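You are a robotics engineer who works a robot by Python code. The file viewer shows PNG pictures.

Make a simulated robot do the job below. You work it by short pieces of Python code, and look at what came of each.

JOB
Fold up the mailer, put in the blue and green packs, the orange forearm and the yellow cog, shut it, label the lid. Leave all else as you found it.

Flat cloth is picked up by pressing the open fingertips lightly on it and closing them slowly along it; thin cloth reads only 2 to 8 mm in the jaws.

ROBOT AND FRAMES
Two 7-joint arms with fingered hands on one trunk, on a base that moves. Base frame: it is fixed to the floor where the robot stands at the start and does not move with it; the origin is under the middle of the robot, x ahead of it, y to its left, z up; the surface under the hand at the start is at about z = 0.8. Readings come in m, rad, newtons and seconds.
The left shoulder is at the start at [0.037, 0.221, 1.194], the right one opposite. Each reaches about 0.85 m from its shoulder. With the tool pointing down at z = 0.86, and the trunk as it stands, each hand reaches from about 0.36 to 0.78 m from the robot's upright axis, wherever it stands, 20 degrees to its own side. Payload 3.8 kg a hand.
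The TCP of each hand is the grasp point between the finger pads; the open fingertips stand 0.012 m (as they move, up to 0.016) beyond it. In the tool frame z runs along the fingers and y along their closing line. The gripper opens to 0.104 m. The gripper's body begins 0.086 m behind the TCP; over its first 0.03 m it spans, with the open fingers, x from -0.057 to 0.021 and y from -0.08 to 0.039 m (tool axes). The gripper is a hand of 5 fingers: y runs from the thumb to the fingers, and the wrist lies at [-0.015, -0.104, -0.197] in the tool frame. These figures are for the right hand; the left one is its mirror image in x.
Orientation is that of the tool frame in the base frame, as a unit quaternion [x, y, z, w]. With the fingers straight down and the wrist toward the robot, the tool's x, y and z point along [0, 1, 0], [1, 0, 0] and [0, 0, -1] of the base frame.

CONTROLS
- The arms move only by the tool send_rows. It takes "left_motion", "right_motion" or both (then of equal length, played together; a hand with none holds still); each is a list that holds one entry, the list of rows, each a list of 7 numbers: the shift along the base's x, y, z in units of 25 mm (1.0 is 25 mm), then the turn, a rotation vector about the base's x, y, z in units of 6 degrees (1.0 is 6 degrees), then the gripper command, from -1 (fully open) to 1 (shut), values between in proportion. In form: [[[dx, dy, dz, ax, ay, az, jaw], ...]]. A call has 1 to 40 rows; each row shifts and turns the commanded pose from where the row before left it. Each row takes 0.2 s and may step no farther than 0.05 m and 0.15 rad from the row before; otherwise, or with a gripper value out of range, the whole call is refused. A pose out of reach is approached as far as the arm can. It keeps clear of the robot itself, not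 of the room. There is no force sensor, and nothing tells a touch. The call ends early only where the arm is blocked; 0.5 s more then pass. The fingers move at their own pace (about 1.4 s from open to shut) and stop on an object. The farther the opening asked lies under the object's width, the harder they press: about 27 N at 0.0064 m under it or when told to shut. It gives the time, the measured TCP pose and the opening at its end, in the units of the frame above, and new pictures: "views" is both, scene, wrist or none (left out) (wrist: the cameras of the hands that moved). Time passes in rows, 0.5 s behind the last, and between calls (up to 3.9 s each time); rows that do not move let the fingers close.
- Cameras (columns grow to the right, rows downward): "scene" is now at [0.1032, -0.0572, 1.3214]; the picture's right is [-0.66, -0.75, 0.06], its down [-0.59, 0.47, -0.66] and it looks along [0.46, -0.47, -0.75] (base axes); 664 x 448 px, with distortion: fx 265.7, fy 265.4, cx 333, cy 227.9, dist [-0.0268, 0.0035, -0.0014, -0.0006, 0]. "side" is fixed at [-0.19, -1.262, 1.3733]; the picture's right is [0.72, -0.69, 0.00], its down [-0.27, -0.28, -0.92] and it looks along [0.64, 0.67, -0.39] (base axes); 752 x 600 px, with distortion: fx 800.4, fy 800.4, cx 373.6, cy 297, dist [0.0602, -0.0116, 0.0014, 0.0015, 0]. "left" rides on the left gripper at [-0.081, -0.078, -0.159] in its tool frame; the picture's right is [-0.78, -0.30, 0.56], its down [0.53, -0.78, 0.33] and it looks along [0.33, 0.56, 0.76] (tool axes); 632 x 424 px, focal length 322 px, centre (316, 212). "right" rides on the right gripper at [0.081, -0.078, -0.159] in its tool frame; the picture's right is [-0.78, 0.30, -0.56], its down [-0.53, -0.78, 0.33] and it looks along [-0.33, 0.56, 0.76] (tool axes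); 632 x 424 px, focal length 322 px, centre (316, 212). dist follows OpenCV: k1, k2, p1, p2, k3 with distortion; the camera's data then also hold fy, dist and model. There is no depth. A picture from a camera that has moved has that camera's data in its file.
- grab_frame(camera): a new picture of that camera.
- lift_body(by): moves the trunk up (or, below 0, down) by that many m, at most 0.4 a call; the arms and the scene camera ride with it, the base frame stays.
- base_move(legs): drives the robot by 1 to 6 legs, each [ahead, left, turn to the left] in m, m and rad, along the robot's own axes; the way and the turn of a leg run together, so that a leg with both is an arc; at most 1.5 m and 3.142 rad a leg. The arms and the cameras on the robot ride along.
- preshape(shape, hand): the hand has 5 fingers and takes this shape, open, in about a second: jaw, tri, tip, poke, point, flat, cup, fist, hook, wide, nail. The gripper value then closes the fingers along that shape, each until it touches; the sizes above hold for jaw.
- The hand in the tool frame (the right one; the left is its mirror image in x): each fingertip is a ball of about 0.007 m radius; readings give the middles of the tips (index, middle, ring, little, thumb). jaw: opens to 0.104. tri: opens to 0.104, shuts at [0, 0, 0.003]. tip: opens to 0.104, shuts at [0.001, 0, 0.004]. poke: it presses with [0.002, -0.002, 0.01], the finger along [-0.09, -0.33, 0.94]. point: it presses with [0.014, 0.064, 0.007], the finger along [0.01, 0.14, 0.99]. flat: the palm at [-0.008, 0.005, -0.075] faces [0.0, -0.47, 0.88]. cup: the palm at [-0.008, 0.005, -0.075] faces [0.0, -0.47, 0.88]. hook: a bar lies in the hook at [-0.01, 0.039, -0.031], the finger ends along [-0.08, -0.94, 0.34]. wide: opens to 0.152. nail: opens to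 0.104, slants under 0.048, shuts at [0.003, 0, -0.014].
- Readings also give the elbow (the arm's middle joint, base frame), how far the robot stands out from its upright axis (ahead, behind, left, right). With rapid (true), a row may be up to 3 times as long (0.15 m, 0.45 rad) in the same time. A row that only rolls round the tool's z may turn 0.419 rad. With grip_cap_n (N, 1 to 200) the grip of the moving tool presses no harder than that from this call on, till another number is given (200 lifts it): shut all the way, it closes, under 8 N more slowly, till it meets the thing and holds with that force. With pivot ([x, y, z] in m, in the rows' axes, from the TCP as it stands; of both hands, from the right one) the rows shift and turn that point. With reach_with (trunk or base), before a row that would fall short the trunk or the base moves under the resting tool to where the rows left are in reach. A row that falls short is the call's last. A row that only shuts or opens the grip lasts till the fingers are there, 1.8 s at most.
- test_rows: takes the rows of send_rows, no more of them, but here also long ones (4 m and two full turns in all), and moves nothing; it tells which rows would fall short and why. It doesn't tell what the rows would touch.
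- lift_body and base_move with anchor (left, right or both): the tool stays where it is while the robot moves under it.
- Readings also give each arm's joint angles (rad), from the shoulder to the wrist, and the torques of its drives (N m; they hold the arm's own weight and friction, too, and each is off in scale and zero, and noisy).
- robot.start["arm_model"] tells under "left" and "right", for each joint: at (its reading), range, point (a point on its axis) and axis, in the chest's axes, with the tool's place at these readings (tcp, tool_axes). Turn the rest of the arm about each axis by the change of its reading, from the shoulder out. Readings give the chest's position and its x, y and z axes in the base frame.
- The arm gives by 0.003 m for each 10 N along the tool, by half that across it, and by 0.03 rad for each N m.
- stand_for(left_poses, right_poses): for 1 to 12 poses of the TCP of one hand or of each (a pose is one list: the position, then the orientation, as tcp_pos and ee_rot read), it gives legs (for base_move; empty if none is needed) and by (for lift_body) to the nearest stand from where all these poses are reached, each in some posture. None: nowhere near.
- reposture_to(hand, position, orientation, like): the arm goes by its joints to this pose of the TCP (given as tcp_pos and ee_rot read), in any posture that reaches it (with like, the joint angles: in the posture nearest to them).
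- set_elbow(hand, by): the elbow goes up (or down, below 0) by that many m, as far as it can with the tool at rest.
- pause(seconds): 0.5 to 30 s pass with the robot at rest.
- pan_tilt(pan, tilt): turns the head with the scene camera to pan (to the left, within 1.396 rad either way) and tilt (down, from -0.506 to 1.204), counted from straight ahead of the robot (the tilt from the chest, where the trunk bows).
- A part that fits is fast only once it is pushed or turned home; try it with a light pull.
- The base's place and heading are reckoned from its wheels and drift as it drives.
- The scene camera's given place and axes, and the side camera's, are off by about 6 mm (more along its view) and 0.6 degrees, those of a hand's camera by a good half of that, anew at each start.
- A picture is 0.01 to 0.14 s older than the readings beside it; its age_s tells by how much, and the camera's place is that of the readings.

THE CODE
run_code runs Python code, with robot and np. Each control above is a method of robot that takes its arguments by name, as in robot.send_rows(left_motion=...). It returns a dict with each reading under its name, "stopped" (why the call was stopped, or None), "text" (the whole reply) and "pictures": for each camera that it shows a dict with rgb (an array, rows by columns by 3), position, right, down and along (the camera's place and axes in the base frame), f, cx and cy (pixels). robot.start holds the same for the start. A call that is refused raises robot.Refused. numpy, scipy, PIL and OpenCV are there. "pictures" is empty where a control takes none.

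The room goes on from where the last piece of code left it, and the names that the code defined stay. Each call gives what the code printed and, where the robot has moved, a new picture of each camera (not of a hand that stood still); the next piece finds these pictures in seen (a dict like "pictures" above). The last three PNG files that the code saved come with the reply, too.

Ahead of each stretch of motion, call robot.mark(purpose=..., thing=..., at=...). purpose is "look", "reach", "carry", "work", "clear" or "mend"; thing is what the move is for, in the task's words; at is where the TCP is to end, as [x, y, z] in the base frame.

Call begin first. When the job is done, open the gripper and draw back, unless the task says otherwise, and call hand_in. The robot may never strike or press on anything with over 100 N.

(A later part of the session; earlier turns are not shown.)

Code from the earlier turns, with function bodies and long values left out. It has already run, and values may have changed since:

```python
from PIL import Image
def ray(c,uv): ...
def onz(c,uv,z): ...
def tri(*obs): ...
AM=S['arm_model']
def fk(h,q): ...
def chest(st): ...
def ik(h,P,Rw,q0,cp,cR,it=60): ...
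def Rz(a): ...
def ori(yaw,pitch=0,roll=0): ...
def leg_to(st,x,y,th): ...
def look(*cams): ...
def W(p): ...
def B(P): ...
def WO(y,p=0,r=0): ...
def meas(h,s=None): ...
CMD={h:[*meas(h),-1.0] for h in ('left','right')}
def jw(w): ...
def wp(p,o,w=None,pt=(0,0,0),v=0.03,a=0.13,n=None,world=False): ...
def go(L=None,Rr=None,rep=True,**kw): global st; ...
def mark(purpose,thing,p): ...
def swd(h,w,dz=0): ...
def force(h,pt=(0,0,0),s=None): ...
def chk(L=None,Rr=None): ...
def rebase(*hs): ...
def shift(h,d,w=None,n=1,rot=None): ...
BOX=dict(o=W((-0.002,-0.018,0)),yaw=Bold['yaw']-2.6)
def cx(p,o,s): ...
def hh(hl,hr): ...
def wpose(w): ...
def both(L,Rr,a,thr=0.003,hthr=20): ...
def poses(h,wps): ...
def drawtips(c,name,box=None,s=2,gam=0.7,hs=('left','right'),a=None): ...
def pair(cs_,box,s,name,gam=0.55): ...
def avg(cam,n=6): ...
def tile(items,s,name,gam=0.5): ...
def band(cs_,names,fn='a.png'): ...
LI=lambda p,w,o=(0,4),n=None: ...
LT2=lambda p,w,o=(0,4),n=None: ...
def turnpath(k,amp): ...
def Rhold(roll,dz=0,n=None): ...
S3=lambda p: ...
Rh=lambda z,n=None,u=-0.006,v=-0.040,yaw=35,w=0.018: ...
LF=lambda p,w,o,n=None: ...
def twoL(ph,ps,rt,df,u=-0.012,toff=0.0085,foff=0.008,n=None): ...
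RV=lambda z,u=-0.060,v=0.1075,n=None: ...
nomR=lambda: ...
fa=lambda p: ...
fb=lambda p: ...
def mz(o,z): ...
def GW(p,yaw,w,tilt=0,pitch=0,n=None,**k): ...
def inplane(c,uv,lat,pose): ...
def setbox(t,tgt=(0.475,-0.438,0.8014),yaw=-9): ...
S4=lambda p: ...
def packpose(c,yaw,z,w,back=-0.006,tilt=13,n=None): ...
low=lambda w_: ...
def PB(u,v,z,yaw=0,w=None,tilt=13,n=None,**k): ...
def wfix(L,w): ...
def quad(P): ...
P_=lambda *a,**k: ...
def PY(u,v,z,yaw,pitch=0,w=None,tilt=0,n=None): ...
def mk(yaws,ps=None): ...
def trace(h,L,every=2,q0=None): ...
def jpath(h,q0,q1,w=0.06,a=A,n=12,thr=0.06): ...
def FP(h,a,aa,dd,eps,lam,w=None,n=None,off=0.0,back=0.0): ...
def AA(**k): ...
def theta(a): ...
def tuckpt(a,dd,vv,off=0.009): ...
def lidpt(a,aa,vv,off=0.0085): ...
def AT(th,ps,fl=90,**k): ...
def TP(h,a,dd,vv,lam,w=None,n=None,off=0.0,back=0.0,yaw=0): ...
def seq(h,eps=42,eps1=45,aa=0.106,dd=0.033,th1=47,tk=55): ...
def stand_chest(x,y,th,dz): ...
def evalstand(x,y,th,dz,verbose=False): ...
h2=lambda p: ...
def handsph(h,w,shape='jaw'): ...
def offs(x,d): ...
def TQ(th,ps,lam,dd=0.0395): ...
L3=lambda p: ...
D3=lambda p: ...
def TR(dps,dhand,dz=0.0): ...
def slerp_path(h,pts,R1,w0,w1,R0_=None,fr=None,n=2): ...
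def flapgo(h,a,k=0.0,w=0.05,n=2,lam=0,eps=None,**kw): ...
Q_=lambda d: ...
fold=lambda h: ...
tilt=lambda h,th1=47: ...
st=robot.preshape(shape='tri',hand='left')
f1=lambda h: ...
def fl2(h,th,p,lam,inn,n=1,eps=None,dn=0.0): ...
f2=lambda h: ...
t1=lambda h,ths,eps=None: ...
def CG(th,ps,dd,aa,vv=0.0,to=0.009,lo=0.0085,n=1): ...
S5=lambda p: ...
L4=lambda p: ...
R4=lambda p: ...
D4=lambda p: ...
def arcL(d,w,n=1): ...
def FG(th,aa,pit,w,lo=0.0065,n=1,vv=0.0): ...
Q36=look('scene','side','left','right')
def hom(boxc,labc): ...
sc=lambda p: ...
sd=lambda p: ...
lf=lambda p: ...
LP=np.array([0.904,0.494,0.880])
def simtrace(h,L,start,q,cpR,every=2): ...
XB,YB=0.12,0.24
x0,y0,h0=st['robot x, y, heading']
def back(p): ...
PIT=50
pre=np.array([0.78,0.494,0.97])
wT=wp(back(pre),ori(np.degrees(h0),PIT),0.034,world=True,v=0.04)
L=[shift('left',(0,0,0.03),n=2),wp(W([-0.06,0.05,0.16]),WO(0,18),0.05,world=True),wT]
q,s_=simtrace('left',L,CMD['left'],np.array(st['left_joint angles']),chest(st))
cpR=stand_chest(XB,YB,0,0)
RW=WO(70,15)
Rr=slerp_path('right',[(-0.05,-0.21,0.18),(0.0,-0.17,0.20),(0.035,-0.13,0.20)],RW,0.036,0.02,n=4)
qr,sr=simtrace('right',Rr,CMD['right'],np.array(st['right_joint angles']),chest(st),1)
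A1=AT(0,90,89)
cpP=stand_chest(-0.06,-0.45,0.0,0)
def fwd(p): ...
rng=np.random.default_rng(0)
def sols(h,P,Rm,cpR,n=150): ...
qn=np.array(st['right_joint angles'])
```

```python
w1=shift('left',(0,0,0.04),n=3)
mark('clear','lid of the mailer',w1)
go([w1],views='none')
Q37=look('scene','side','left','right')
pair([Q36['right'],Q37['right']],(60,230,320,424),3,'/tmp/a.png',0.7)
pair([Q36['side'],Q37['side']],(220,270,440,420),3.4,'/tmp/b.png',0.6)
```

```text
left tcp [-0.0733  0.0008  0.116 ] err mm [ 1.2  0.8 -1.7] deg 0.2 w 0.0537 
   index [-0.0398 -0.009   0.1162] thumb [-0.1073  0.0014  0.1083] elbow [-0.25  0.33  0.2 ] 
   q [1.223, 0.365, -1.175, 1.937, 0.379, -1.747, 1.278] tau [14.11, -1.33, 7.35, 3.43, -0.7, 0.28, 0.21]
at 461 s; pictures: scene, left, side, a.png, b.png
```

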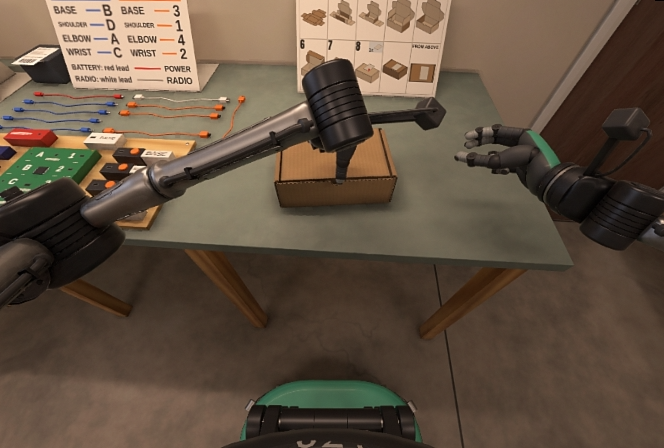

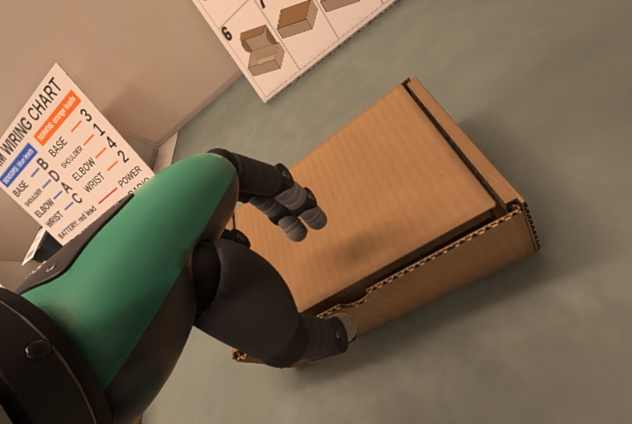

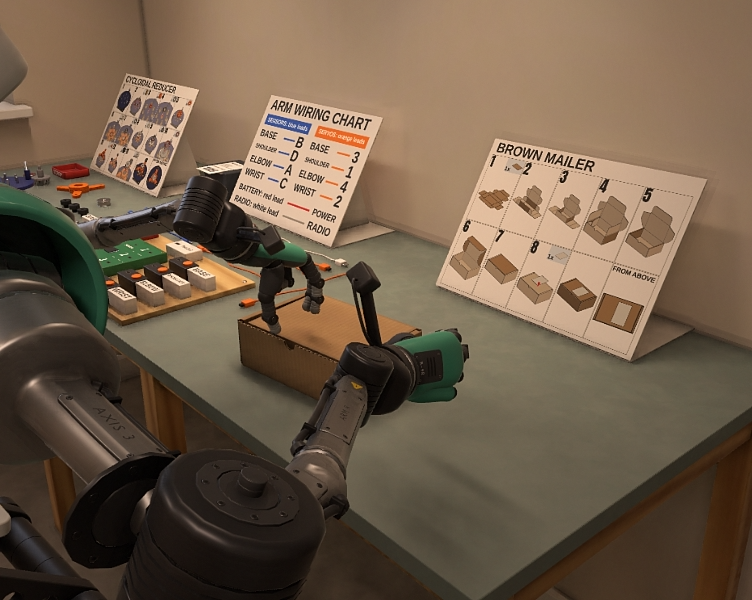

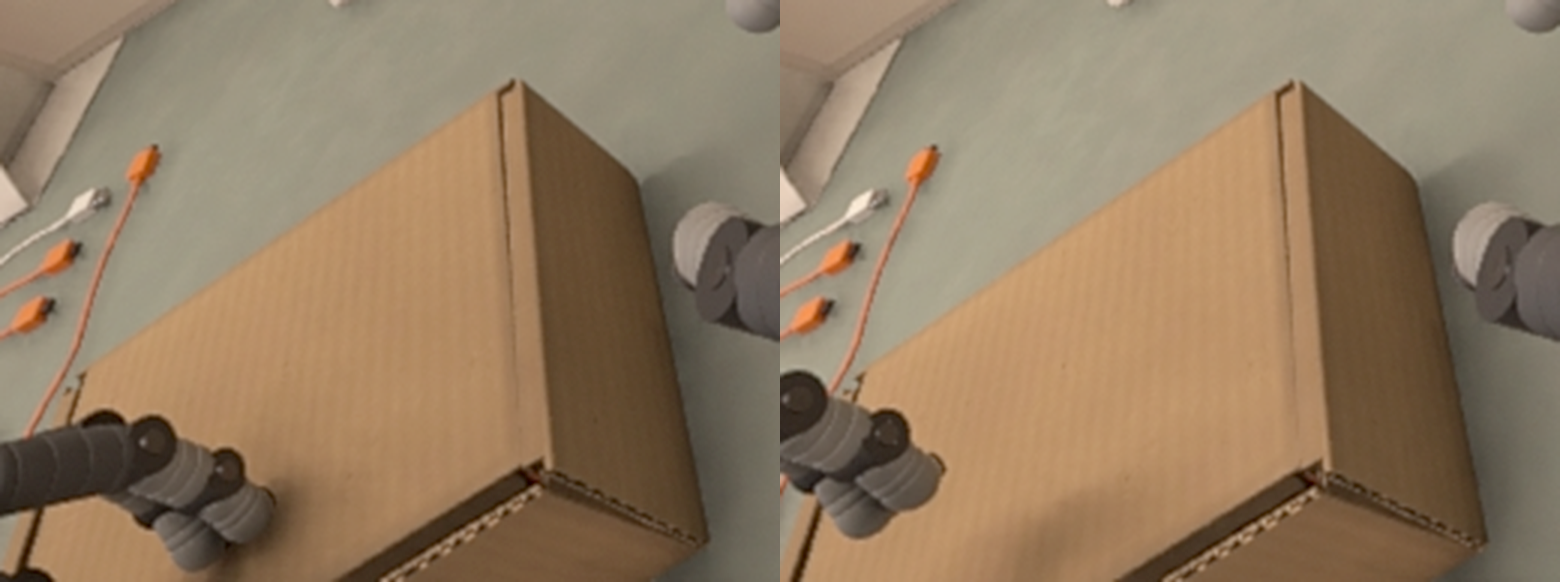

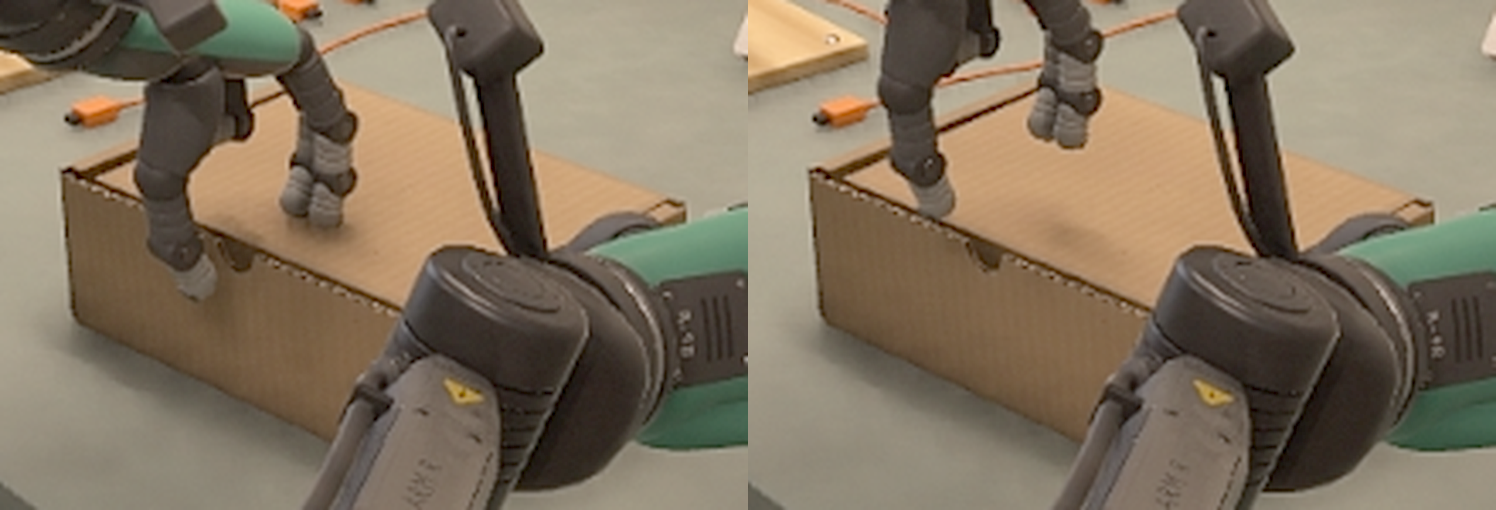

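```python
L=slerp_path('left',[(-0.06,0.03,0.15),(0.0,0.16,0.17),B(wT['P'])],wT['R'],0.054,0.034,fr=[0.15,0.55,1],n=4)
RW=WO(55,15)
Rr=slerp_path('right',[(-0.07,-0.215,0.18),(-0.04,-0.19,0.20),(-0.01,-0.16,0.20)],RW,0.036,0.012,n=4)
both(L,Rr,A1)
if chk(L,Rr):
    mark('reach','label',L[-1])
    go(L,Rr,views='none')
print(st['stands out'],st['chest position'])
```

```text
15 rows: ok
left tcp [0.0913 0.2547 0.1692] err mm [1.1 0.2 0.6] deg 0.4 w 0.0339 
   index [0.1081 0.2443 0.1849] thumb [0.0775 0.2566 0.1484] elbow [-0.37  0.51  0.23] 
   q [0.984, 1.096, -1.023, 1.915, -0.293, -0.731, 1.55] tau [12.16, 5.49, 8.46, 2.84, -0.66, 0.11, 0.22]
right tcp [-0.0087 -0.1606  0.1969] err mm [ 1.3 -0.6 -3.1] deg 0.3 w 0.0109 
   index [-0.0073 -0.1447  0.1966] thumb [-0.0156 -0.17    0.1909] elbow [-0.38 -0.39  0.25] 
   q [1.236, 0.85, -0.768, 1.553, 1.67, -1.169, -0.548] tau [15.28, 3.0, 5.42, 1.02, 0.58, 1.11, 0.01]
[0.693, 0.371, 0.545, 0.505] [-0.0659, -0.449, 1.1362]
at 466 s; pictures: scene, right, left, side
```

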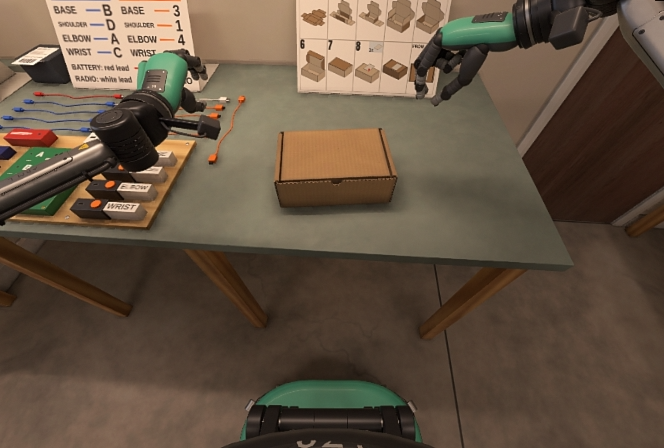

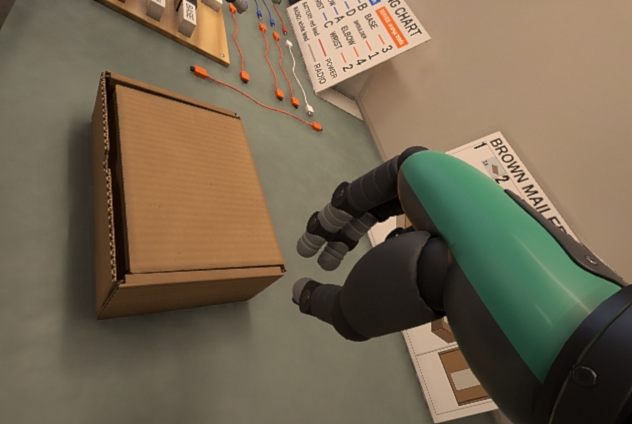

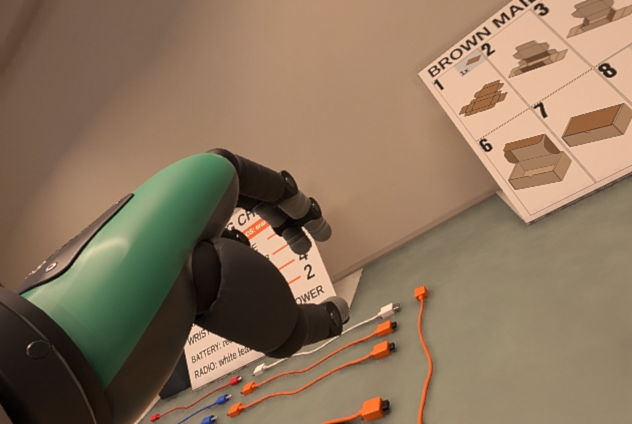

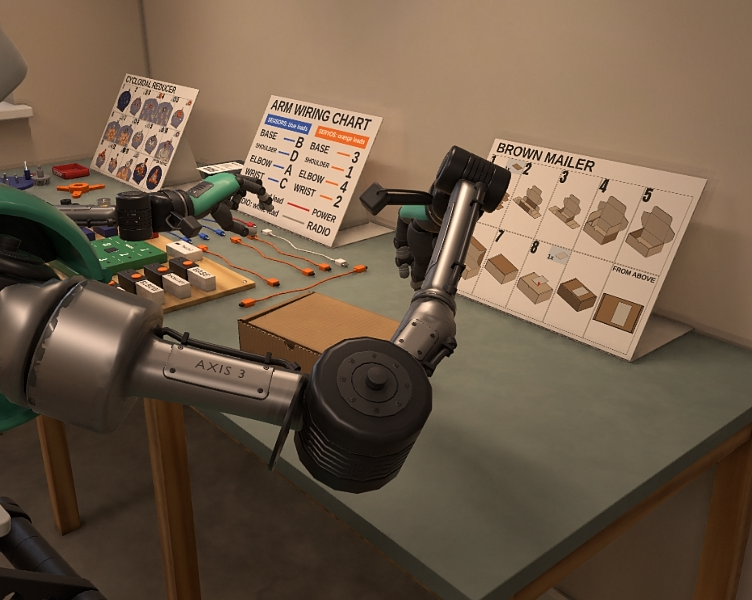

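```python
Q38={'scene':avg('scene',6),'right':avg('right',4),'side':avg('side',4)}; st38=st; BOX38={'o':BOX['o'].copy(),'yaw':BOX['yaw']}
l1=leg_to(st,0.02,0.0,0.0)
l2=[XB-0.02,YB-0.0,0.0]
print(l1,l2)
robot.mark(purpose='reach',thing='label',at=[0.78,0.494,0.97])
st=robot.base_move(legs=[l1,l2])
print(st['stopped'],st['robot x, y, heading'],st['chest position'])
rebase('left','right'); print(CMD['left'][0],CMD['right'][0])
Q39={k:avg(k,6) for k in ('scene','left','right','side')}
Image.fromarray(Q39['scene']['rgb']).resize((1328,896),Image.LANCZOS).save('/tmp/a.png')
```

```text
[0.10613018626313393, 0.4500195907726944, -0.017] [0.09999999999999999, 0.24, 0.0]
None [0.1226, 0.2388, -0.003] [0.1409, 0.2402, 1.1353]
[0.7865 0.4912 0.9699] [0.7183 0.0707 0.9984]
at 470 s; pictures: scene, right, left, side, a.png
```

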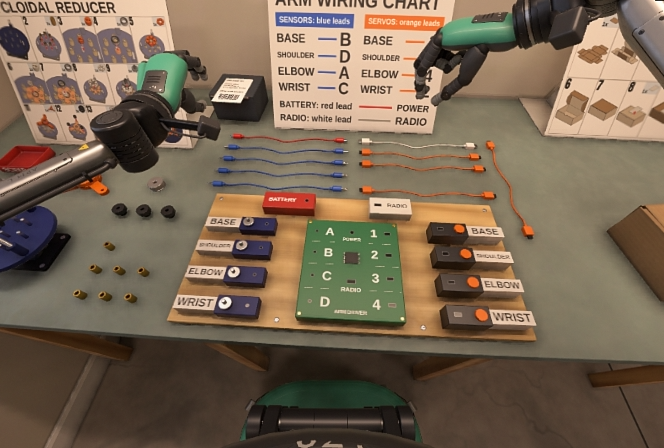

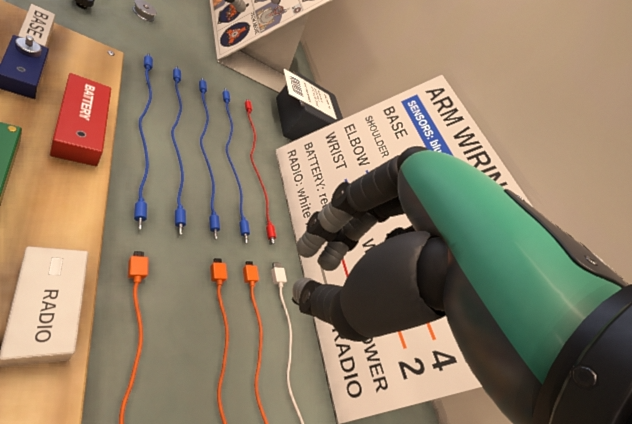

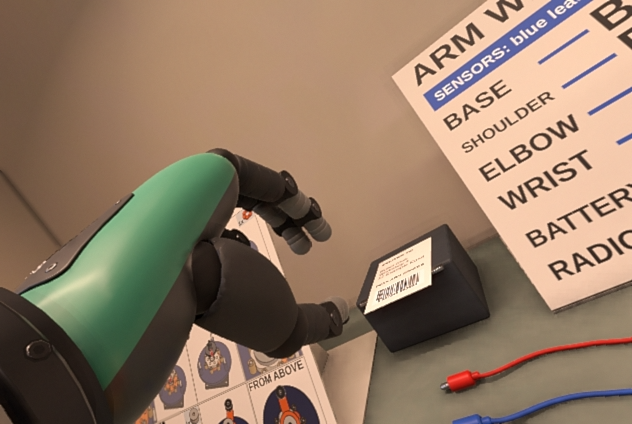

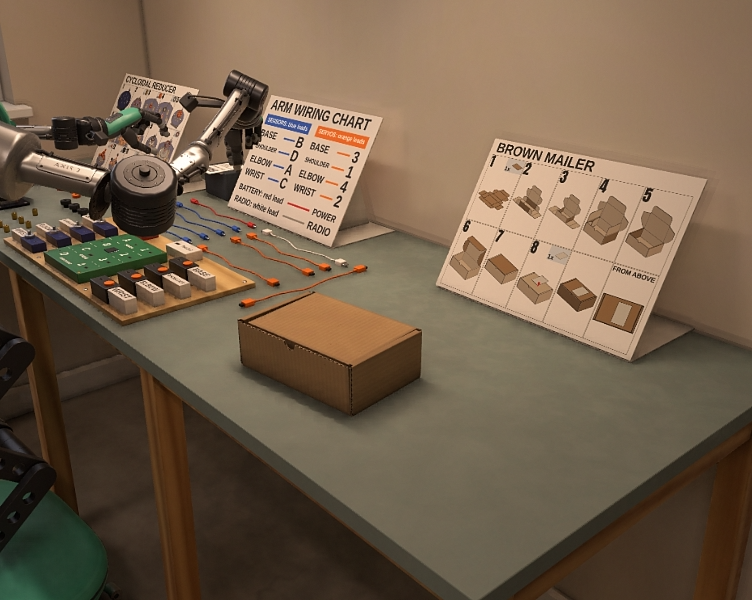

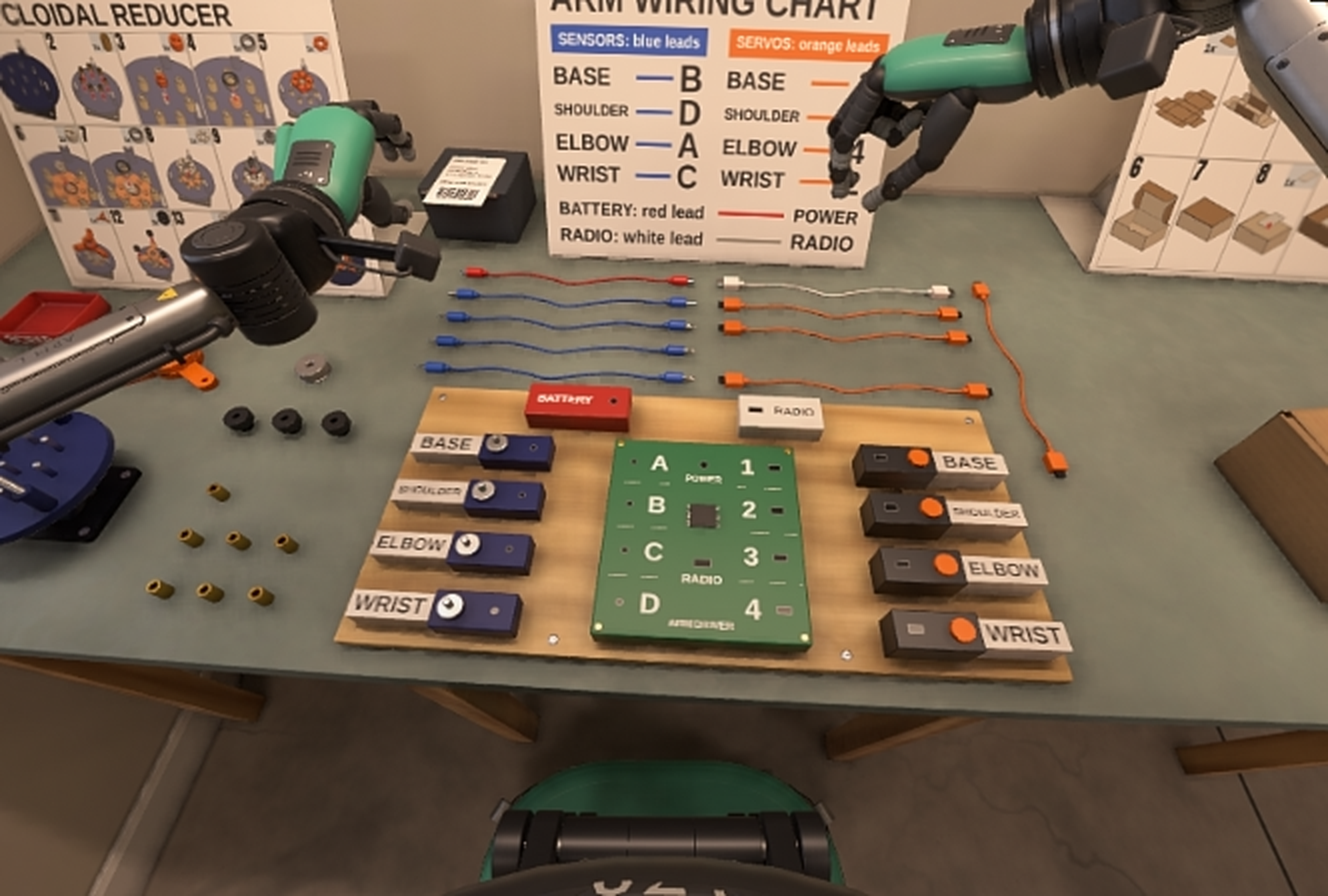

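```python
tile([(Q39['left'],(340,210,510,360))],7,'/tmp/a.png',0.5)
tile([(Q39['scene'],(185,60,285,160))],11,'/tmp/b.png',0.5)
tile([(Q39['right'],(255,50,355,150))],11,'/tmp/c.png',0.5)
```

```text
at 470 s; pictures: a.png, b.png, c.png
```

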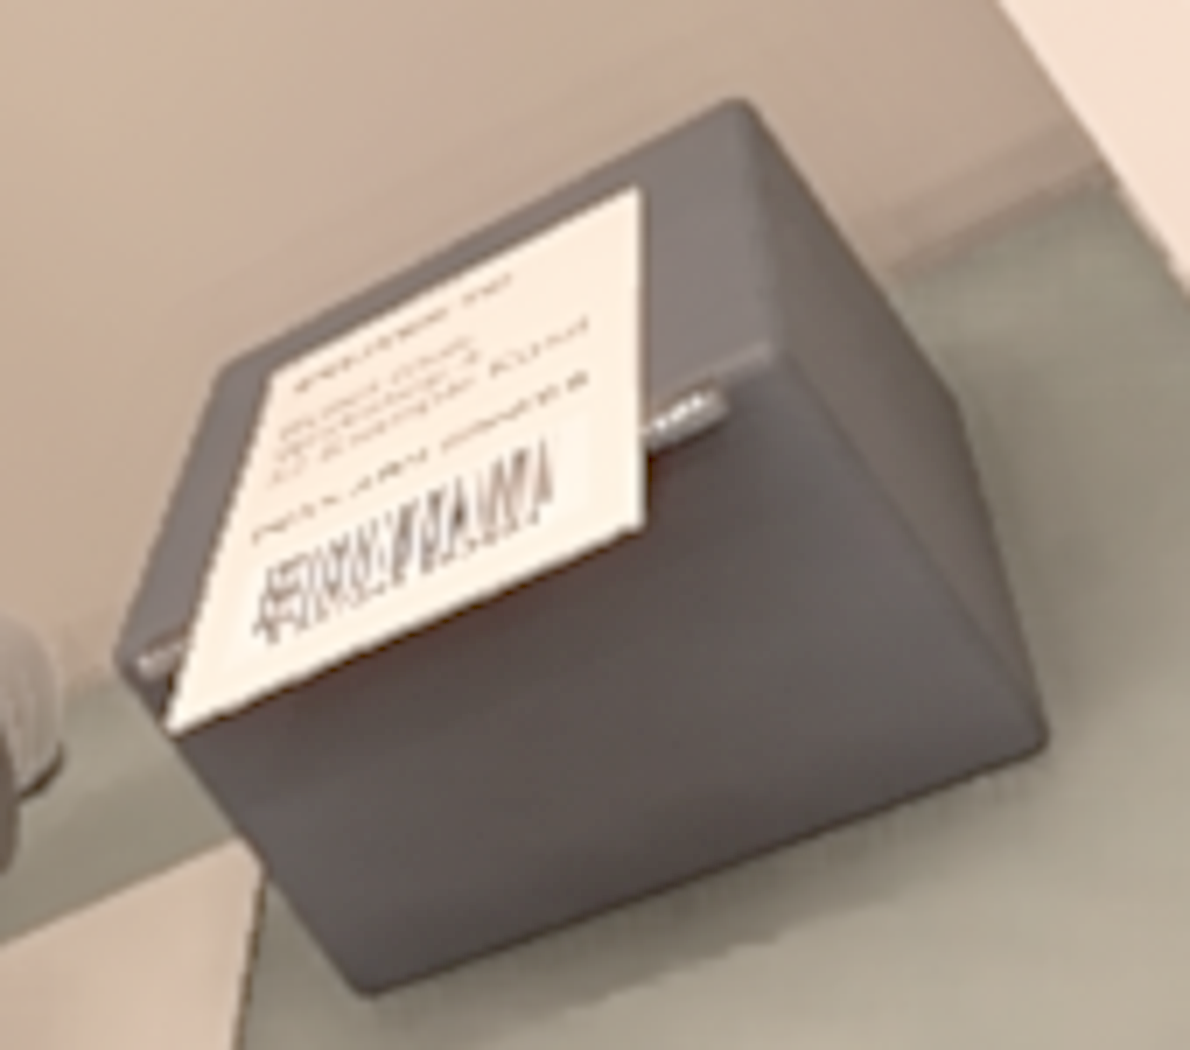

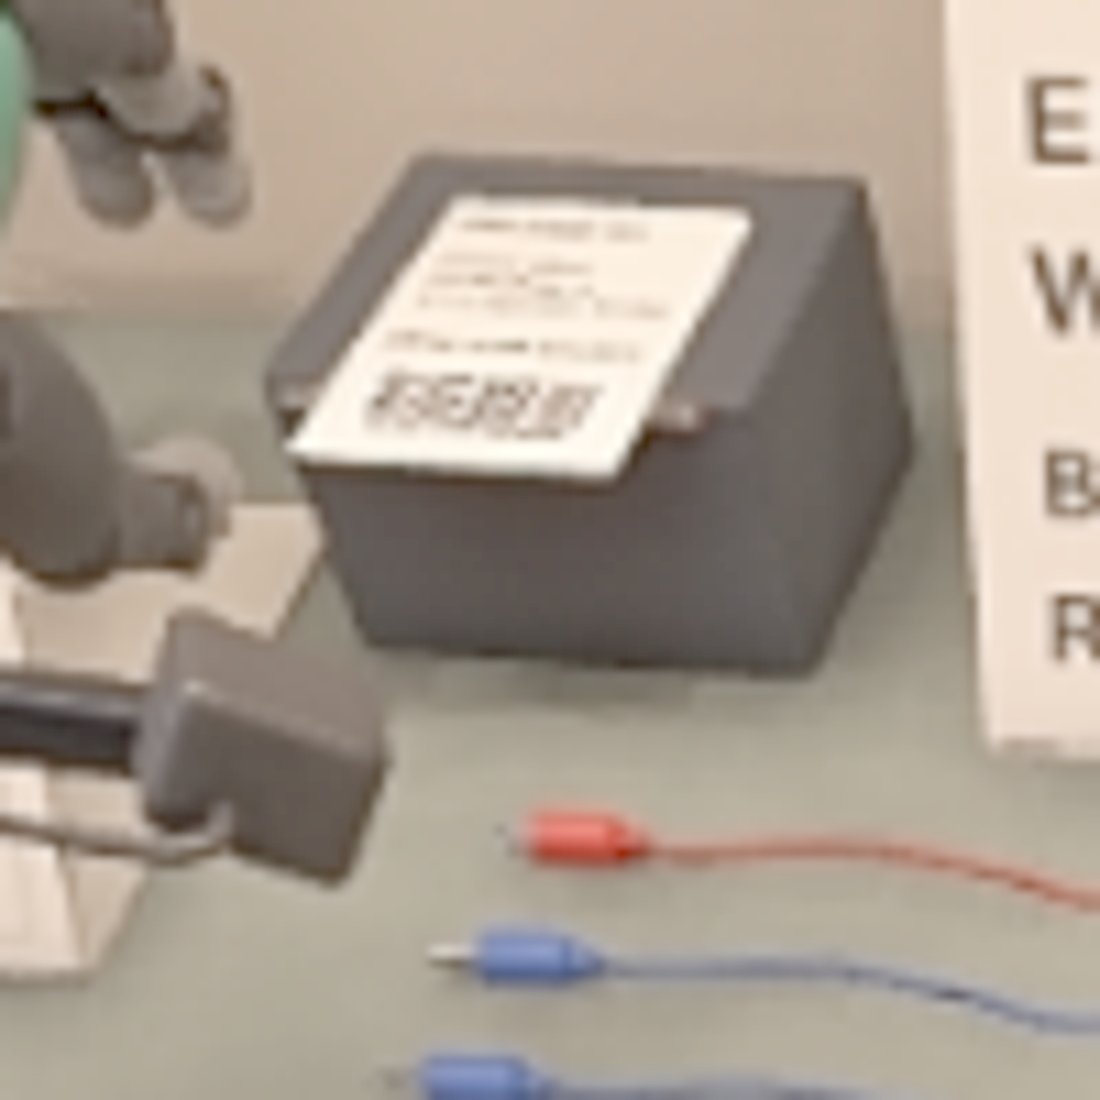

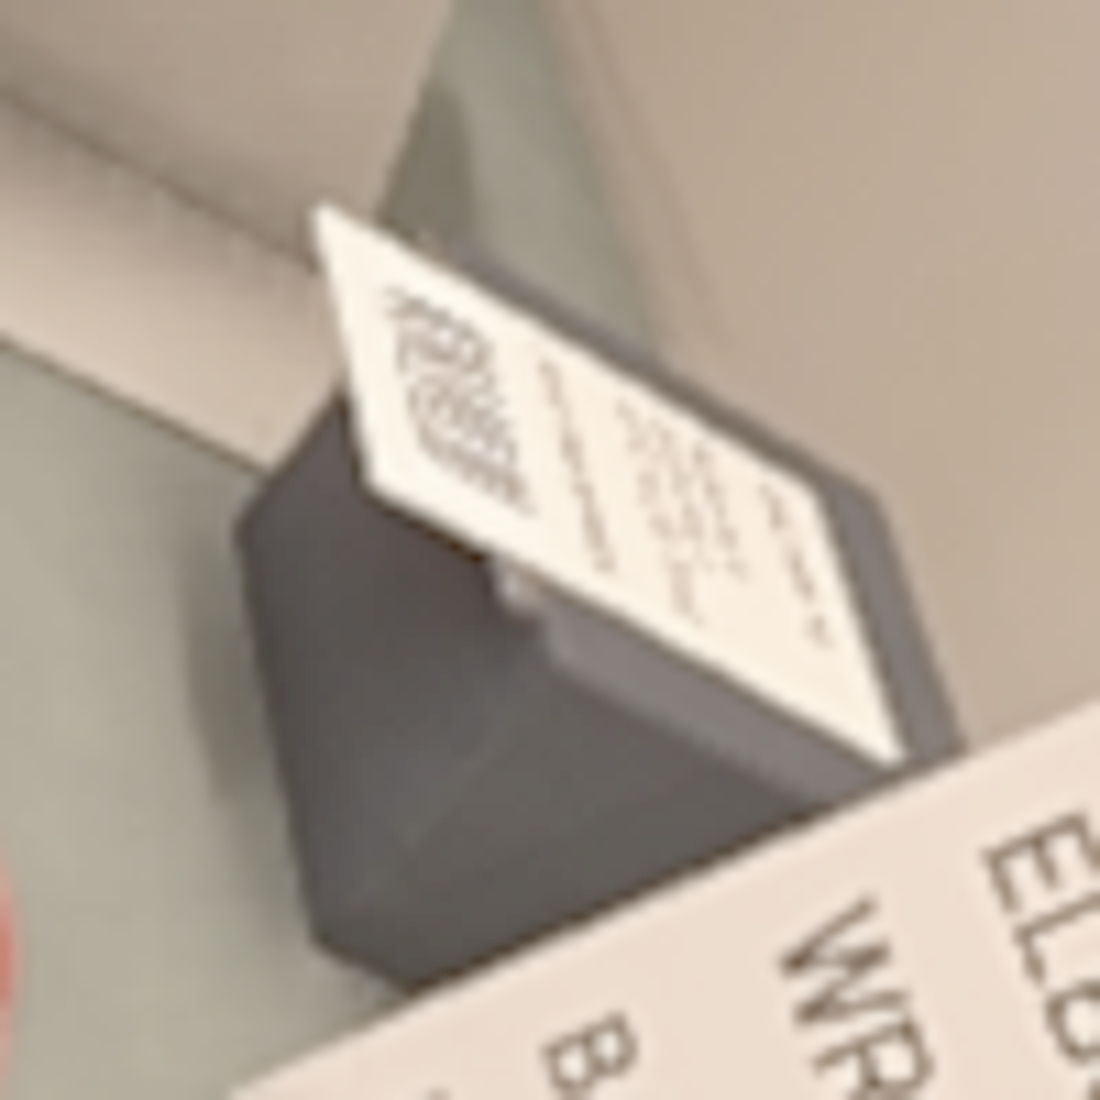

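```python
lf=lambda p:(Q39['left'],cx(p,(340,210),7)); sc=lambda p:(Q39['scene'],cx(p,(185,60),11)); rt=lambda p:(Q39['right'],cx(p,(255,50),11))
LB={}
for nm_,o in dict(FL=[lf((165,733)),sc((287,452)),rt((313,198))],FR=[lf((646,524)),sc((616,476)),rt((370,487))],BL=[lf((271,378)),sc((453,196)),rt((812,488))],BR=[lf((639,186)),sc((755,210)),rt((907,768))],
   barR=[lf((722,403)),sc((697,416)),rt((522,603))],footR=[lf((1050,745)),sc((815,678)),rt((312,945))],footL=[lf((365,997)),sc((368,648)),rt((235,530))]).items():
    LB[nm_],res=tri(*o); print(nm_,LB[nm_],res, tri(o[0],o[2])[0])
d=(LB['BL']+LB['BR']-LB['FL']-LB['FR'])/2; e=(LB['FL']+LB['BL']-LB['FR']-LB['BR'])/2
print('len',np.linalg.norm(d),'yaw',np.degrees(np.arctan2(d[1],d[0])),'wid',np.linalg.norm(e),np.degrees(np.arctan2(-e[0],e[1])))
print('cyc card foot R',onz(Q39['scene'],cx((85,975),(185,60),11),0.803),'chart foot L',onz(Q39['scene'],cx((990,750),(185,60),11),0.803))
print('washer',onz(Q39['scene'],(156,184),0.81))
drawtips(Q39['left'],'/tmp/a.png',(260,170,460,360),5,hs=('left',))
```

```text
FL [0.9108 0.5377 0.8759] [2.7, 1.3, 1.1] [0.9123 0.5412 0.8738]
FR [0.9024 0.4614 0.8746] [2.4, 1.2, 1.4] [0.9027 0.4634 0.8731]
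BL [1.0249 0.5257 0.8769] [1.7, 1.1, 1.0] [1.0259 0.528  0.8754]
BR [1.0184 0.4487 0.8762] [1.2, 0.9, 1.1] [1.0183 0.4498 0.8751]
barR [0.9291 0.448  0.8737] [1.7, 1.0, 0.7] [0.9293 0.4495 0.8725]
footR [0.9335 0.4377 0.8031] [2.1, 1.0, 1.0] [0.934  0.4395 0.8016]
footL [0.948  0.5533 0.8023] [1.8, 1.0, 1.1] [0.9493 0.5559 0.8   ]
len 0.11569946329559938 yaw -6.158011604443384 wid 0.07698486632568688 -5.555046862802973
cyc card foot R [0.8239 0.5868 0.803 ] chart foot L [0.9068 0.3886 0.803 ]
washer [0.6939 0.6269 0.81  ]
at 470 s; pictures: a.png
```

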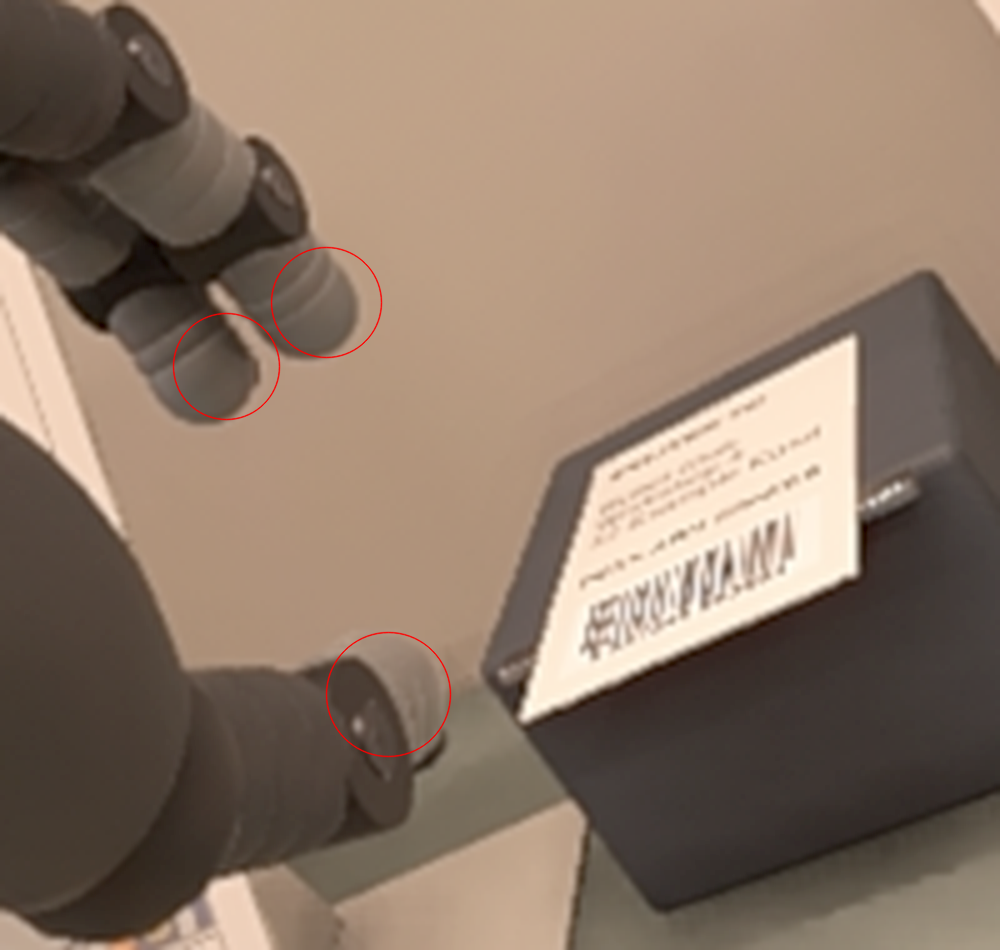

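```python
c=Q39['scene']
for uv in [(390/2,296/2),(347/2,105/2),(333/2,2/2)]:
    o,dv=ray(c,uv)
    for lean in (20,25):
        t=np.tan(np.radians(lean)); s=(0.824+t*(o[2]-0.803)-o[0])/(dv[0]-t*dv[2]); print(lean,(o+s*dv).round(3))
LY=-5.9; ex=Rz(LY)@[1,0,0]
FM=(LB['FL']+LB['FR'])/2+[0,0.001,0]; FM[2]=0.8745
RP=ori(LY,50); MID=(0,0,0.003)
def LPW(d,dz=0,w=0.034,Rm=None,n=None): return wp(FM+ex*d+[0,0,dz],RP if Rm is None else Rm,w,pt=MID,world=True,n=n)
wg=LPW(0.014); P_,R_,w_=wpose(wg); C,r,nm=handsph('left',0.034); X=P_+C@R_.T
m=X[:,0]>0.80; print('ymax near card',(X[m,1]+r[m]).max(),'swd',swd('left',wg))
L=[LPW(-0.07,0.025,n=3),LPW(-0.022,0,n=3)]
if chk(L+[wg]):
    mark('reach','label',wg)
    go(L,views='none')
    Q40={k:avg(k,4) for k in ('scene','left','right')}
    drawtips(Q40['left'],'/tmp/a.png',(260,130,500,400),4,hs=('left',),gam=0.55)
    drawtips(Q40['right'],'/tmp/b.png',(215,20,365,150),7,hs=('left',),gam=0.55)
    print(CMD['left'][0],meas('left')[0])
```

```text
20 [0.824 0.58  0.803]
25 [0.824 0.58  0.803]
20 [0.894 0.565 0.995]
25 [0.91  0.574 0.988]
20 [0.922 0.551 1.073]
25 [0.947 0.563 1.067]
ymax near card 0.5664678210832239 swd 0.565
8 rows: ok
left tcp [0.4655 0.9102 0.0768] err mm [ 1.5 -0.2  1.8] deg 0.1 w 0.0339 
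   index [0.4809 0.8979 0.0925] thumb [0.4519 0.9138 0.056 ] elbow [-0.04  1.09  0.18] 
   q [0.939, 0.737, -0.918, 1.269, -0.742, -0.281, 1.792] tau [14.38, 5.39, 7.59, 4.58, -0.23, -0.25, 0.12]
[0.8824 0.5031 0.8764] [0.8839 0.503  0.8782]
at 472 s; pictures: scene, left, side, a.png, b.png
```

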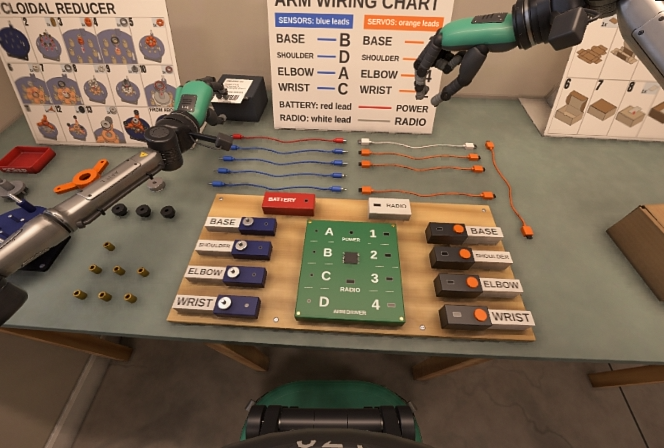

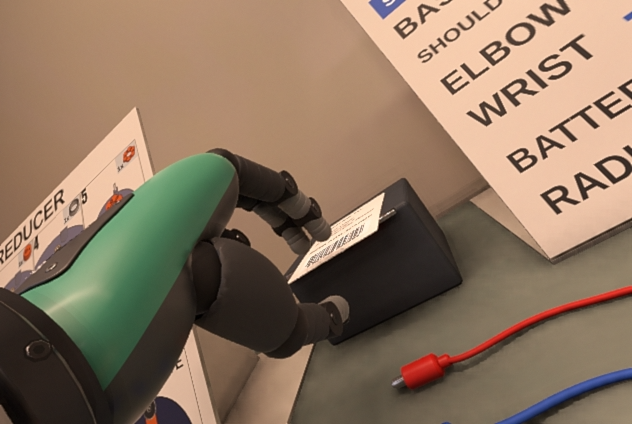

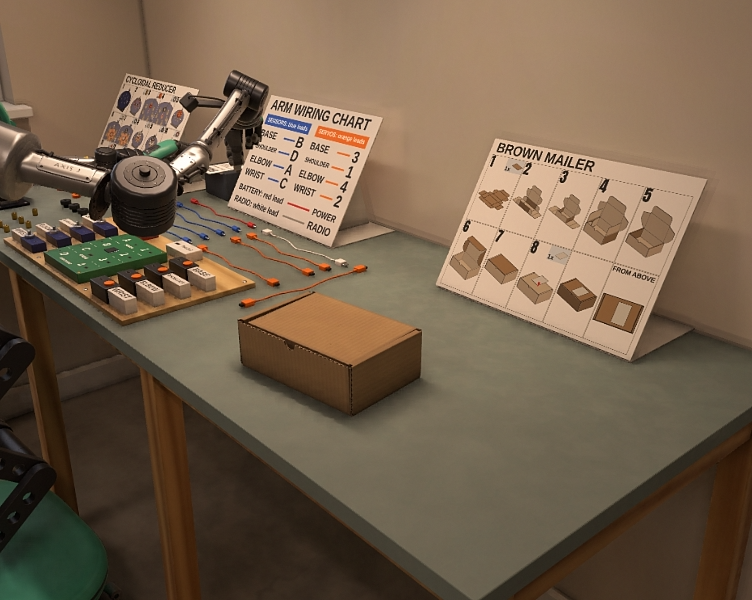

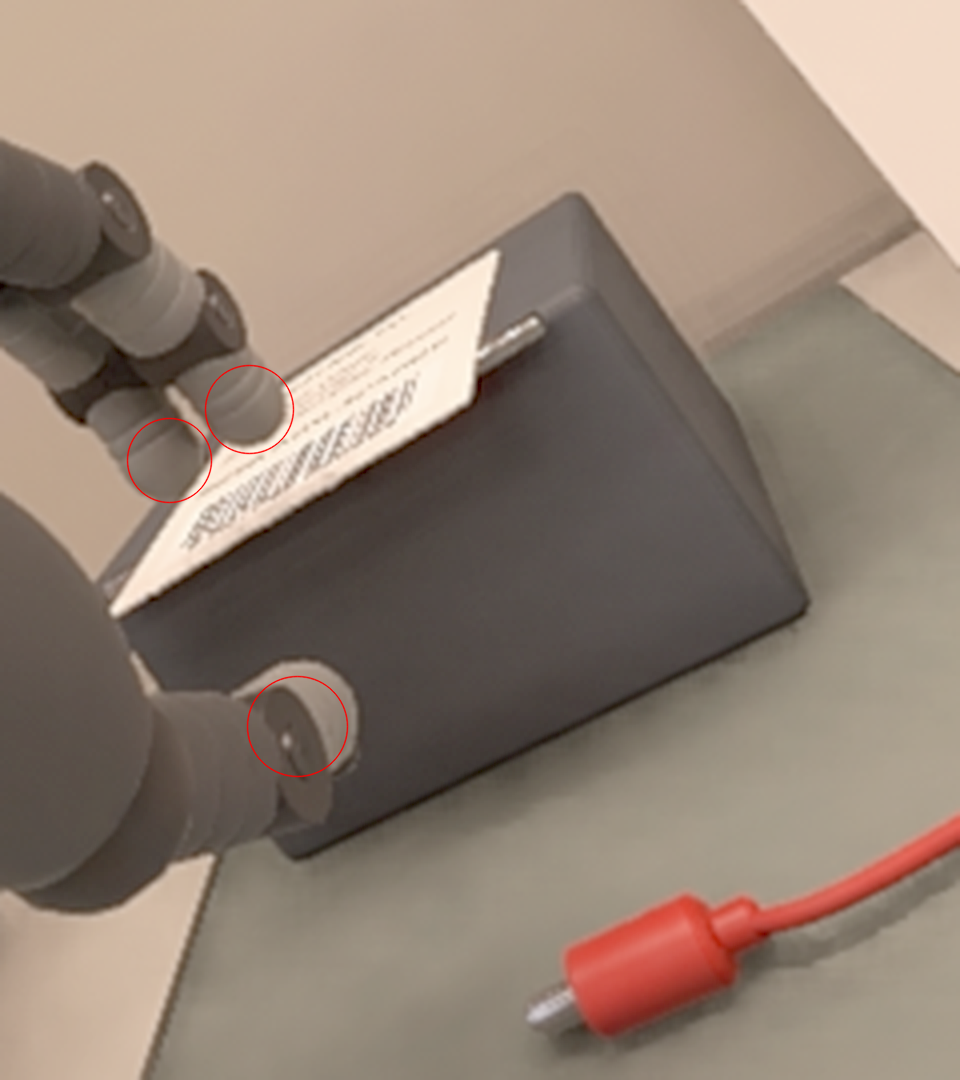

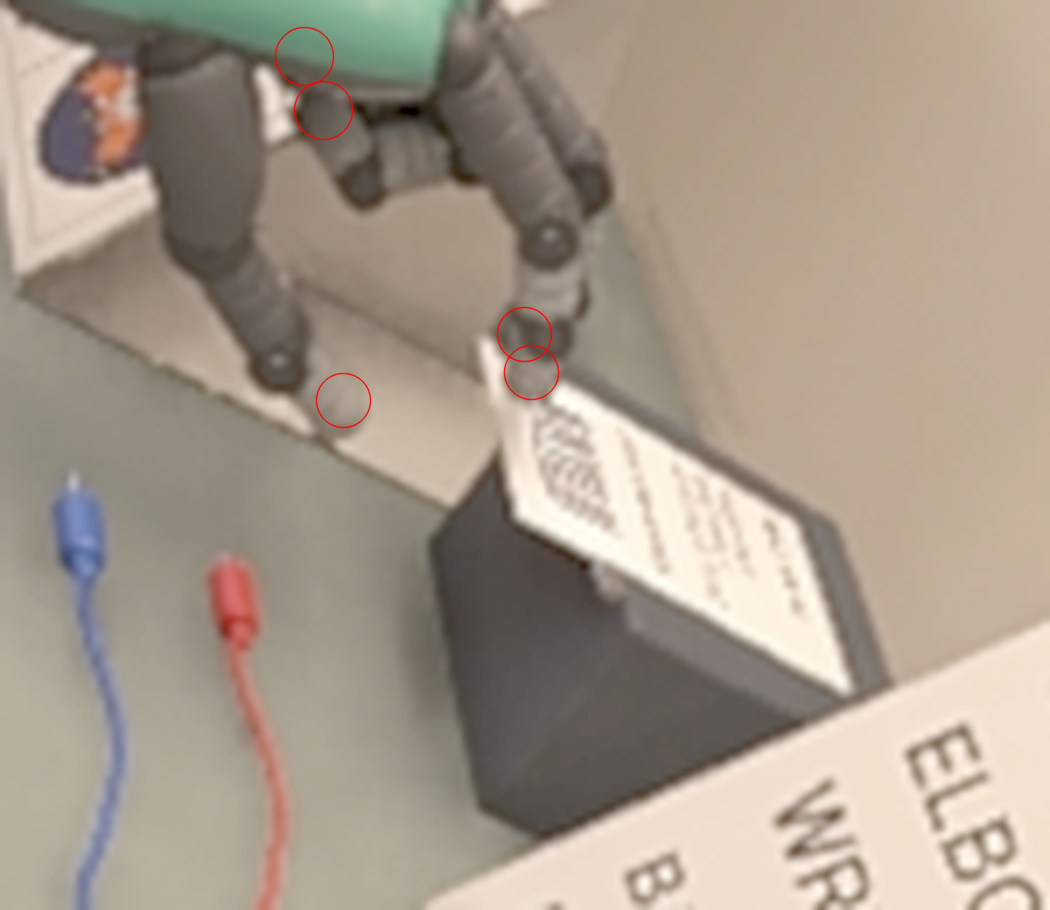

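```python
l2_=lambda p:(Q40['left'],cx(p,(260,130),4))
for nm_,o in dict(FL=[l2_((108,617)),lf((165,733)),rt((313,198))],FR=[l2_((472,402)),lf((646,524)),rt((370,487))],BR=[l2_((501,248)),lf((639,186)),rt((907,768))],footR=[l2_((811,606)),lf((1050,745)),rt((312,945))]).items():
    print(nm_,*tri(*o),tri(*o[:2]))
P_,R_=meas('left'); print(P_+np.array(st['left_fingertips'])@R_.T)
```

```text
FL [0.9109 0.5391 0.8751] [2.0, 1.7, 0.9] (array([0.9142, 0.5407, 0.8749]), [1.9, 1.3])
FR [0.9021 0.463  0.8741] [1.7, 1.3, 1.2] (array([0.9014, 0.4632, 0.8754]), [0.4, 0.3])
BR [1.0179 0.4496 0.8756] [0.6, 0.9, 0.8] (array([1.0195, 0.45  , 0.876 ]), [0.3, 0.2])
footR [0.9333 0.4388 0.8028] [1.7, 1.1, 0.9] (array([0.9258, 0.4388, 0.8081]), [0.5, 0.3])
[[0.9005 0.4923 0.8939]
 [0.9031 0.5089 0.8939]
 [0.8389 0.5317 0.9082]
 [0.8349 0.5453 0.9116]
 [0.8701 0.5052 0.8574]]
at 472 s; pictures: none, as the robot has not moved
```

```python
wg=LPW(0.013,-0.0005,w=0.022,n=3)
mark('reach','label',wg)
go([wg,1,LPW(0.013,-0.0005,w=0.0,n=1),2],views='none',grip_cap_n=6)
print(force('left'))
Q41={k:avg(k,3) for k in ('scene','left','right')}
drawtips(Q41['left'],'/tmp/a.png',(240,110,500,400),4,hs=(),gam=0.55)
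drawtips(Q41['right'],'/tmp/b.png',(215,20,365,150),7,hs=(),gam=0.55)
```

```text
left tcp [0.498  0.9041 0.0795] err mm [-0.3  0.5  5. ] deg 0.4 w 0.0032 
   index [0.5045 0.8945 0.0834] thumb [0.4948 0.9051 0.0709] elbow [-0.02  1.06  0.17] 
   q [0.986, 0.595, -0.838, 1.065, -0.857, -0.18, 1.805] tau [13.07, 3.2, 4.86, 3.73, -0.12, 0.06, 0.18]
(array([2.2, 0. , 3.8]), array([-0.05, -0.02,  0.07, -0.04, -0.12,  0.03, -0.01]))
at 475 s; pictures: scene, left, side, a.png, b.png
```

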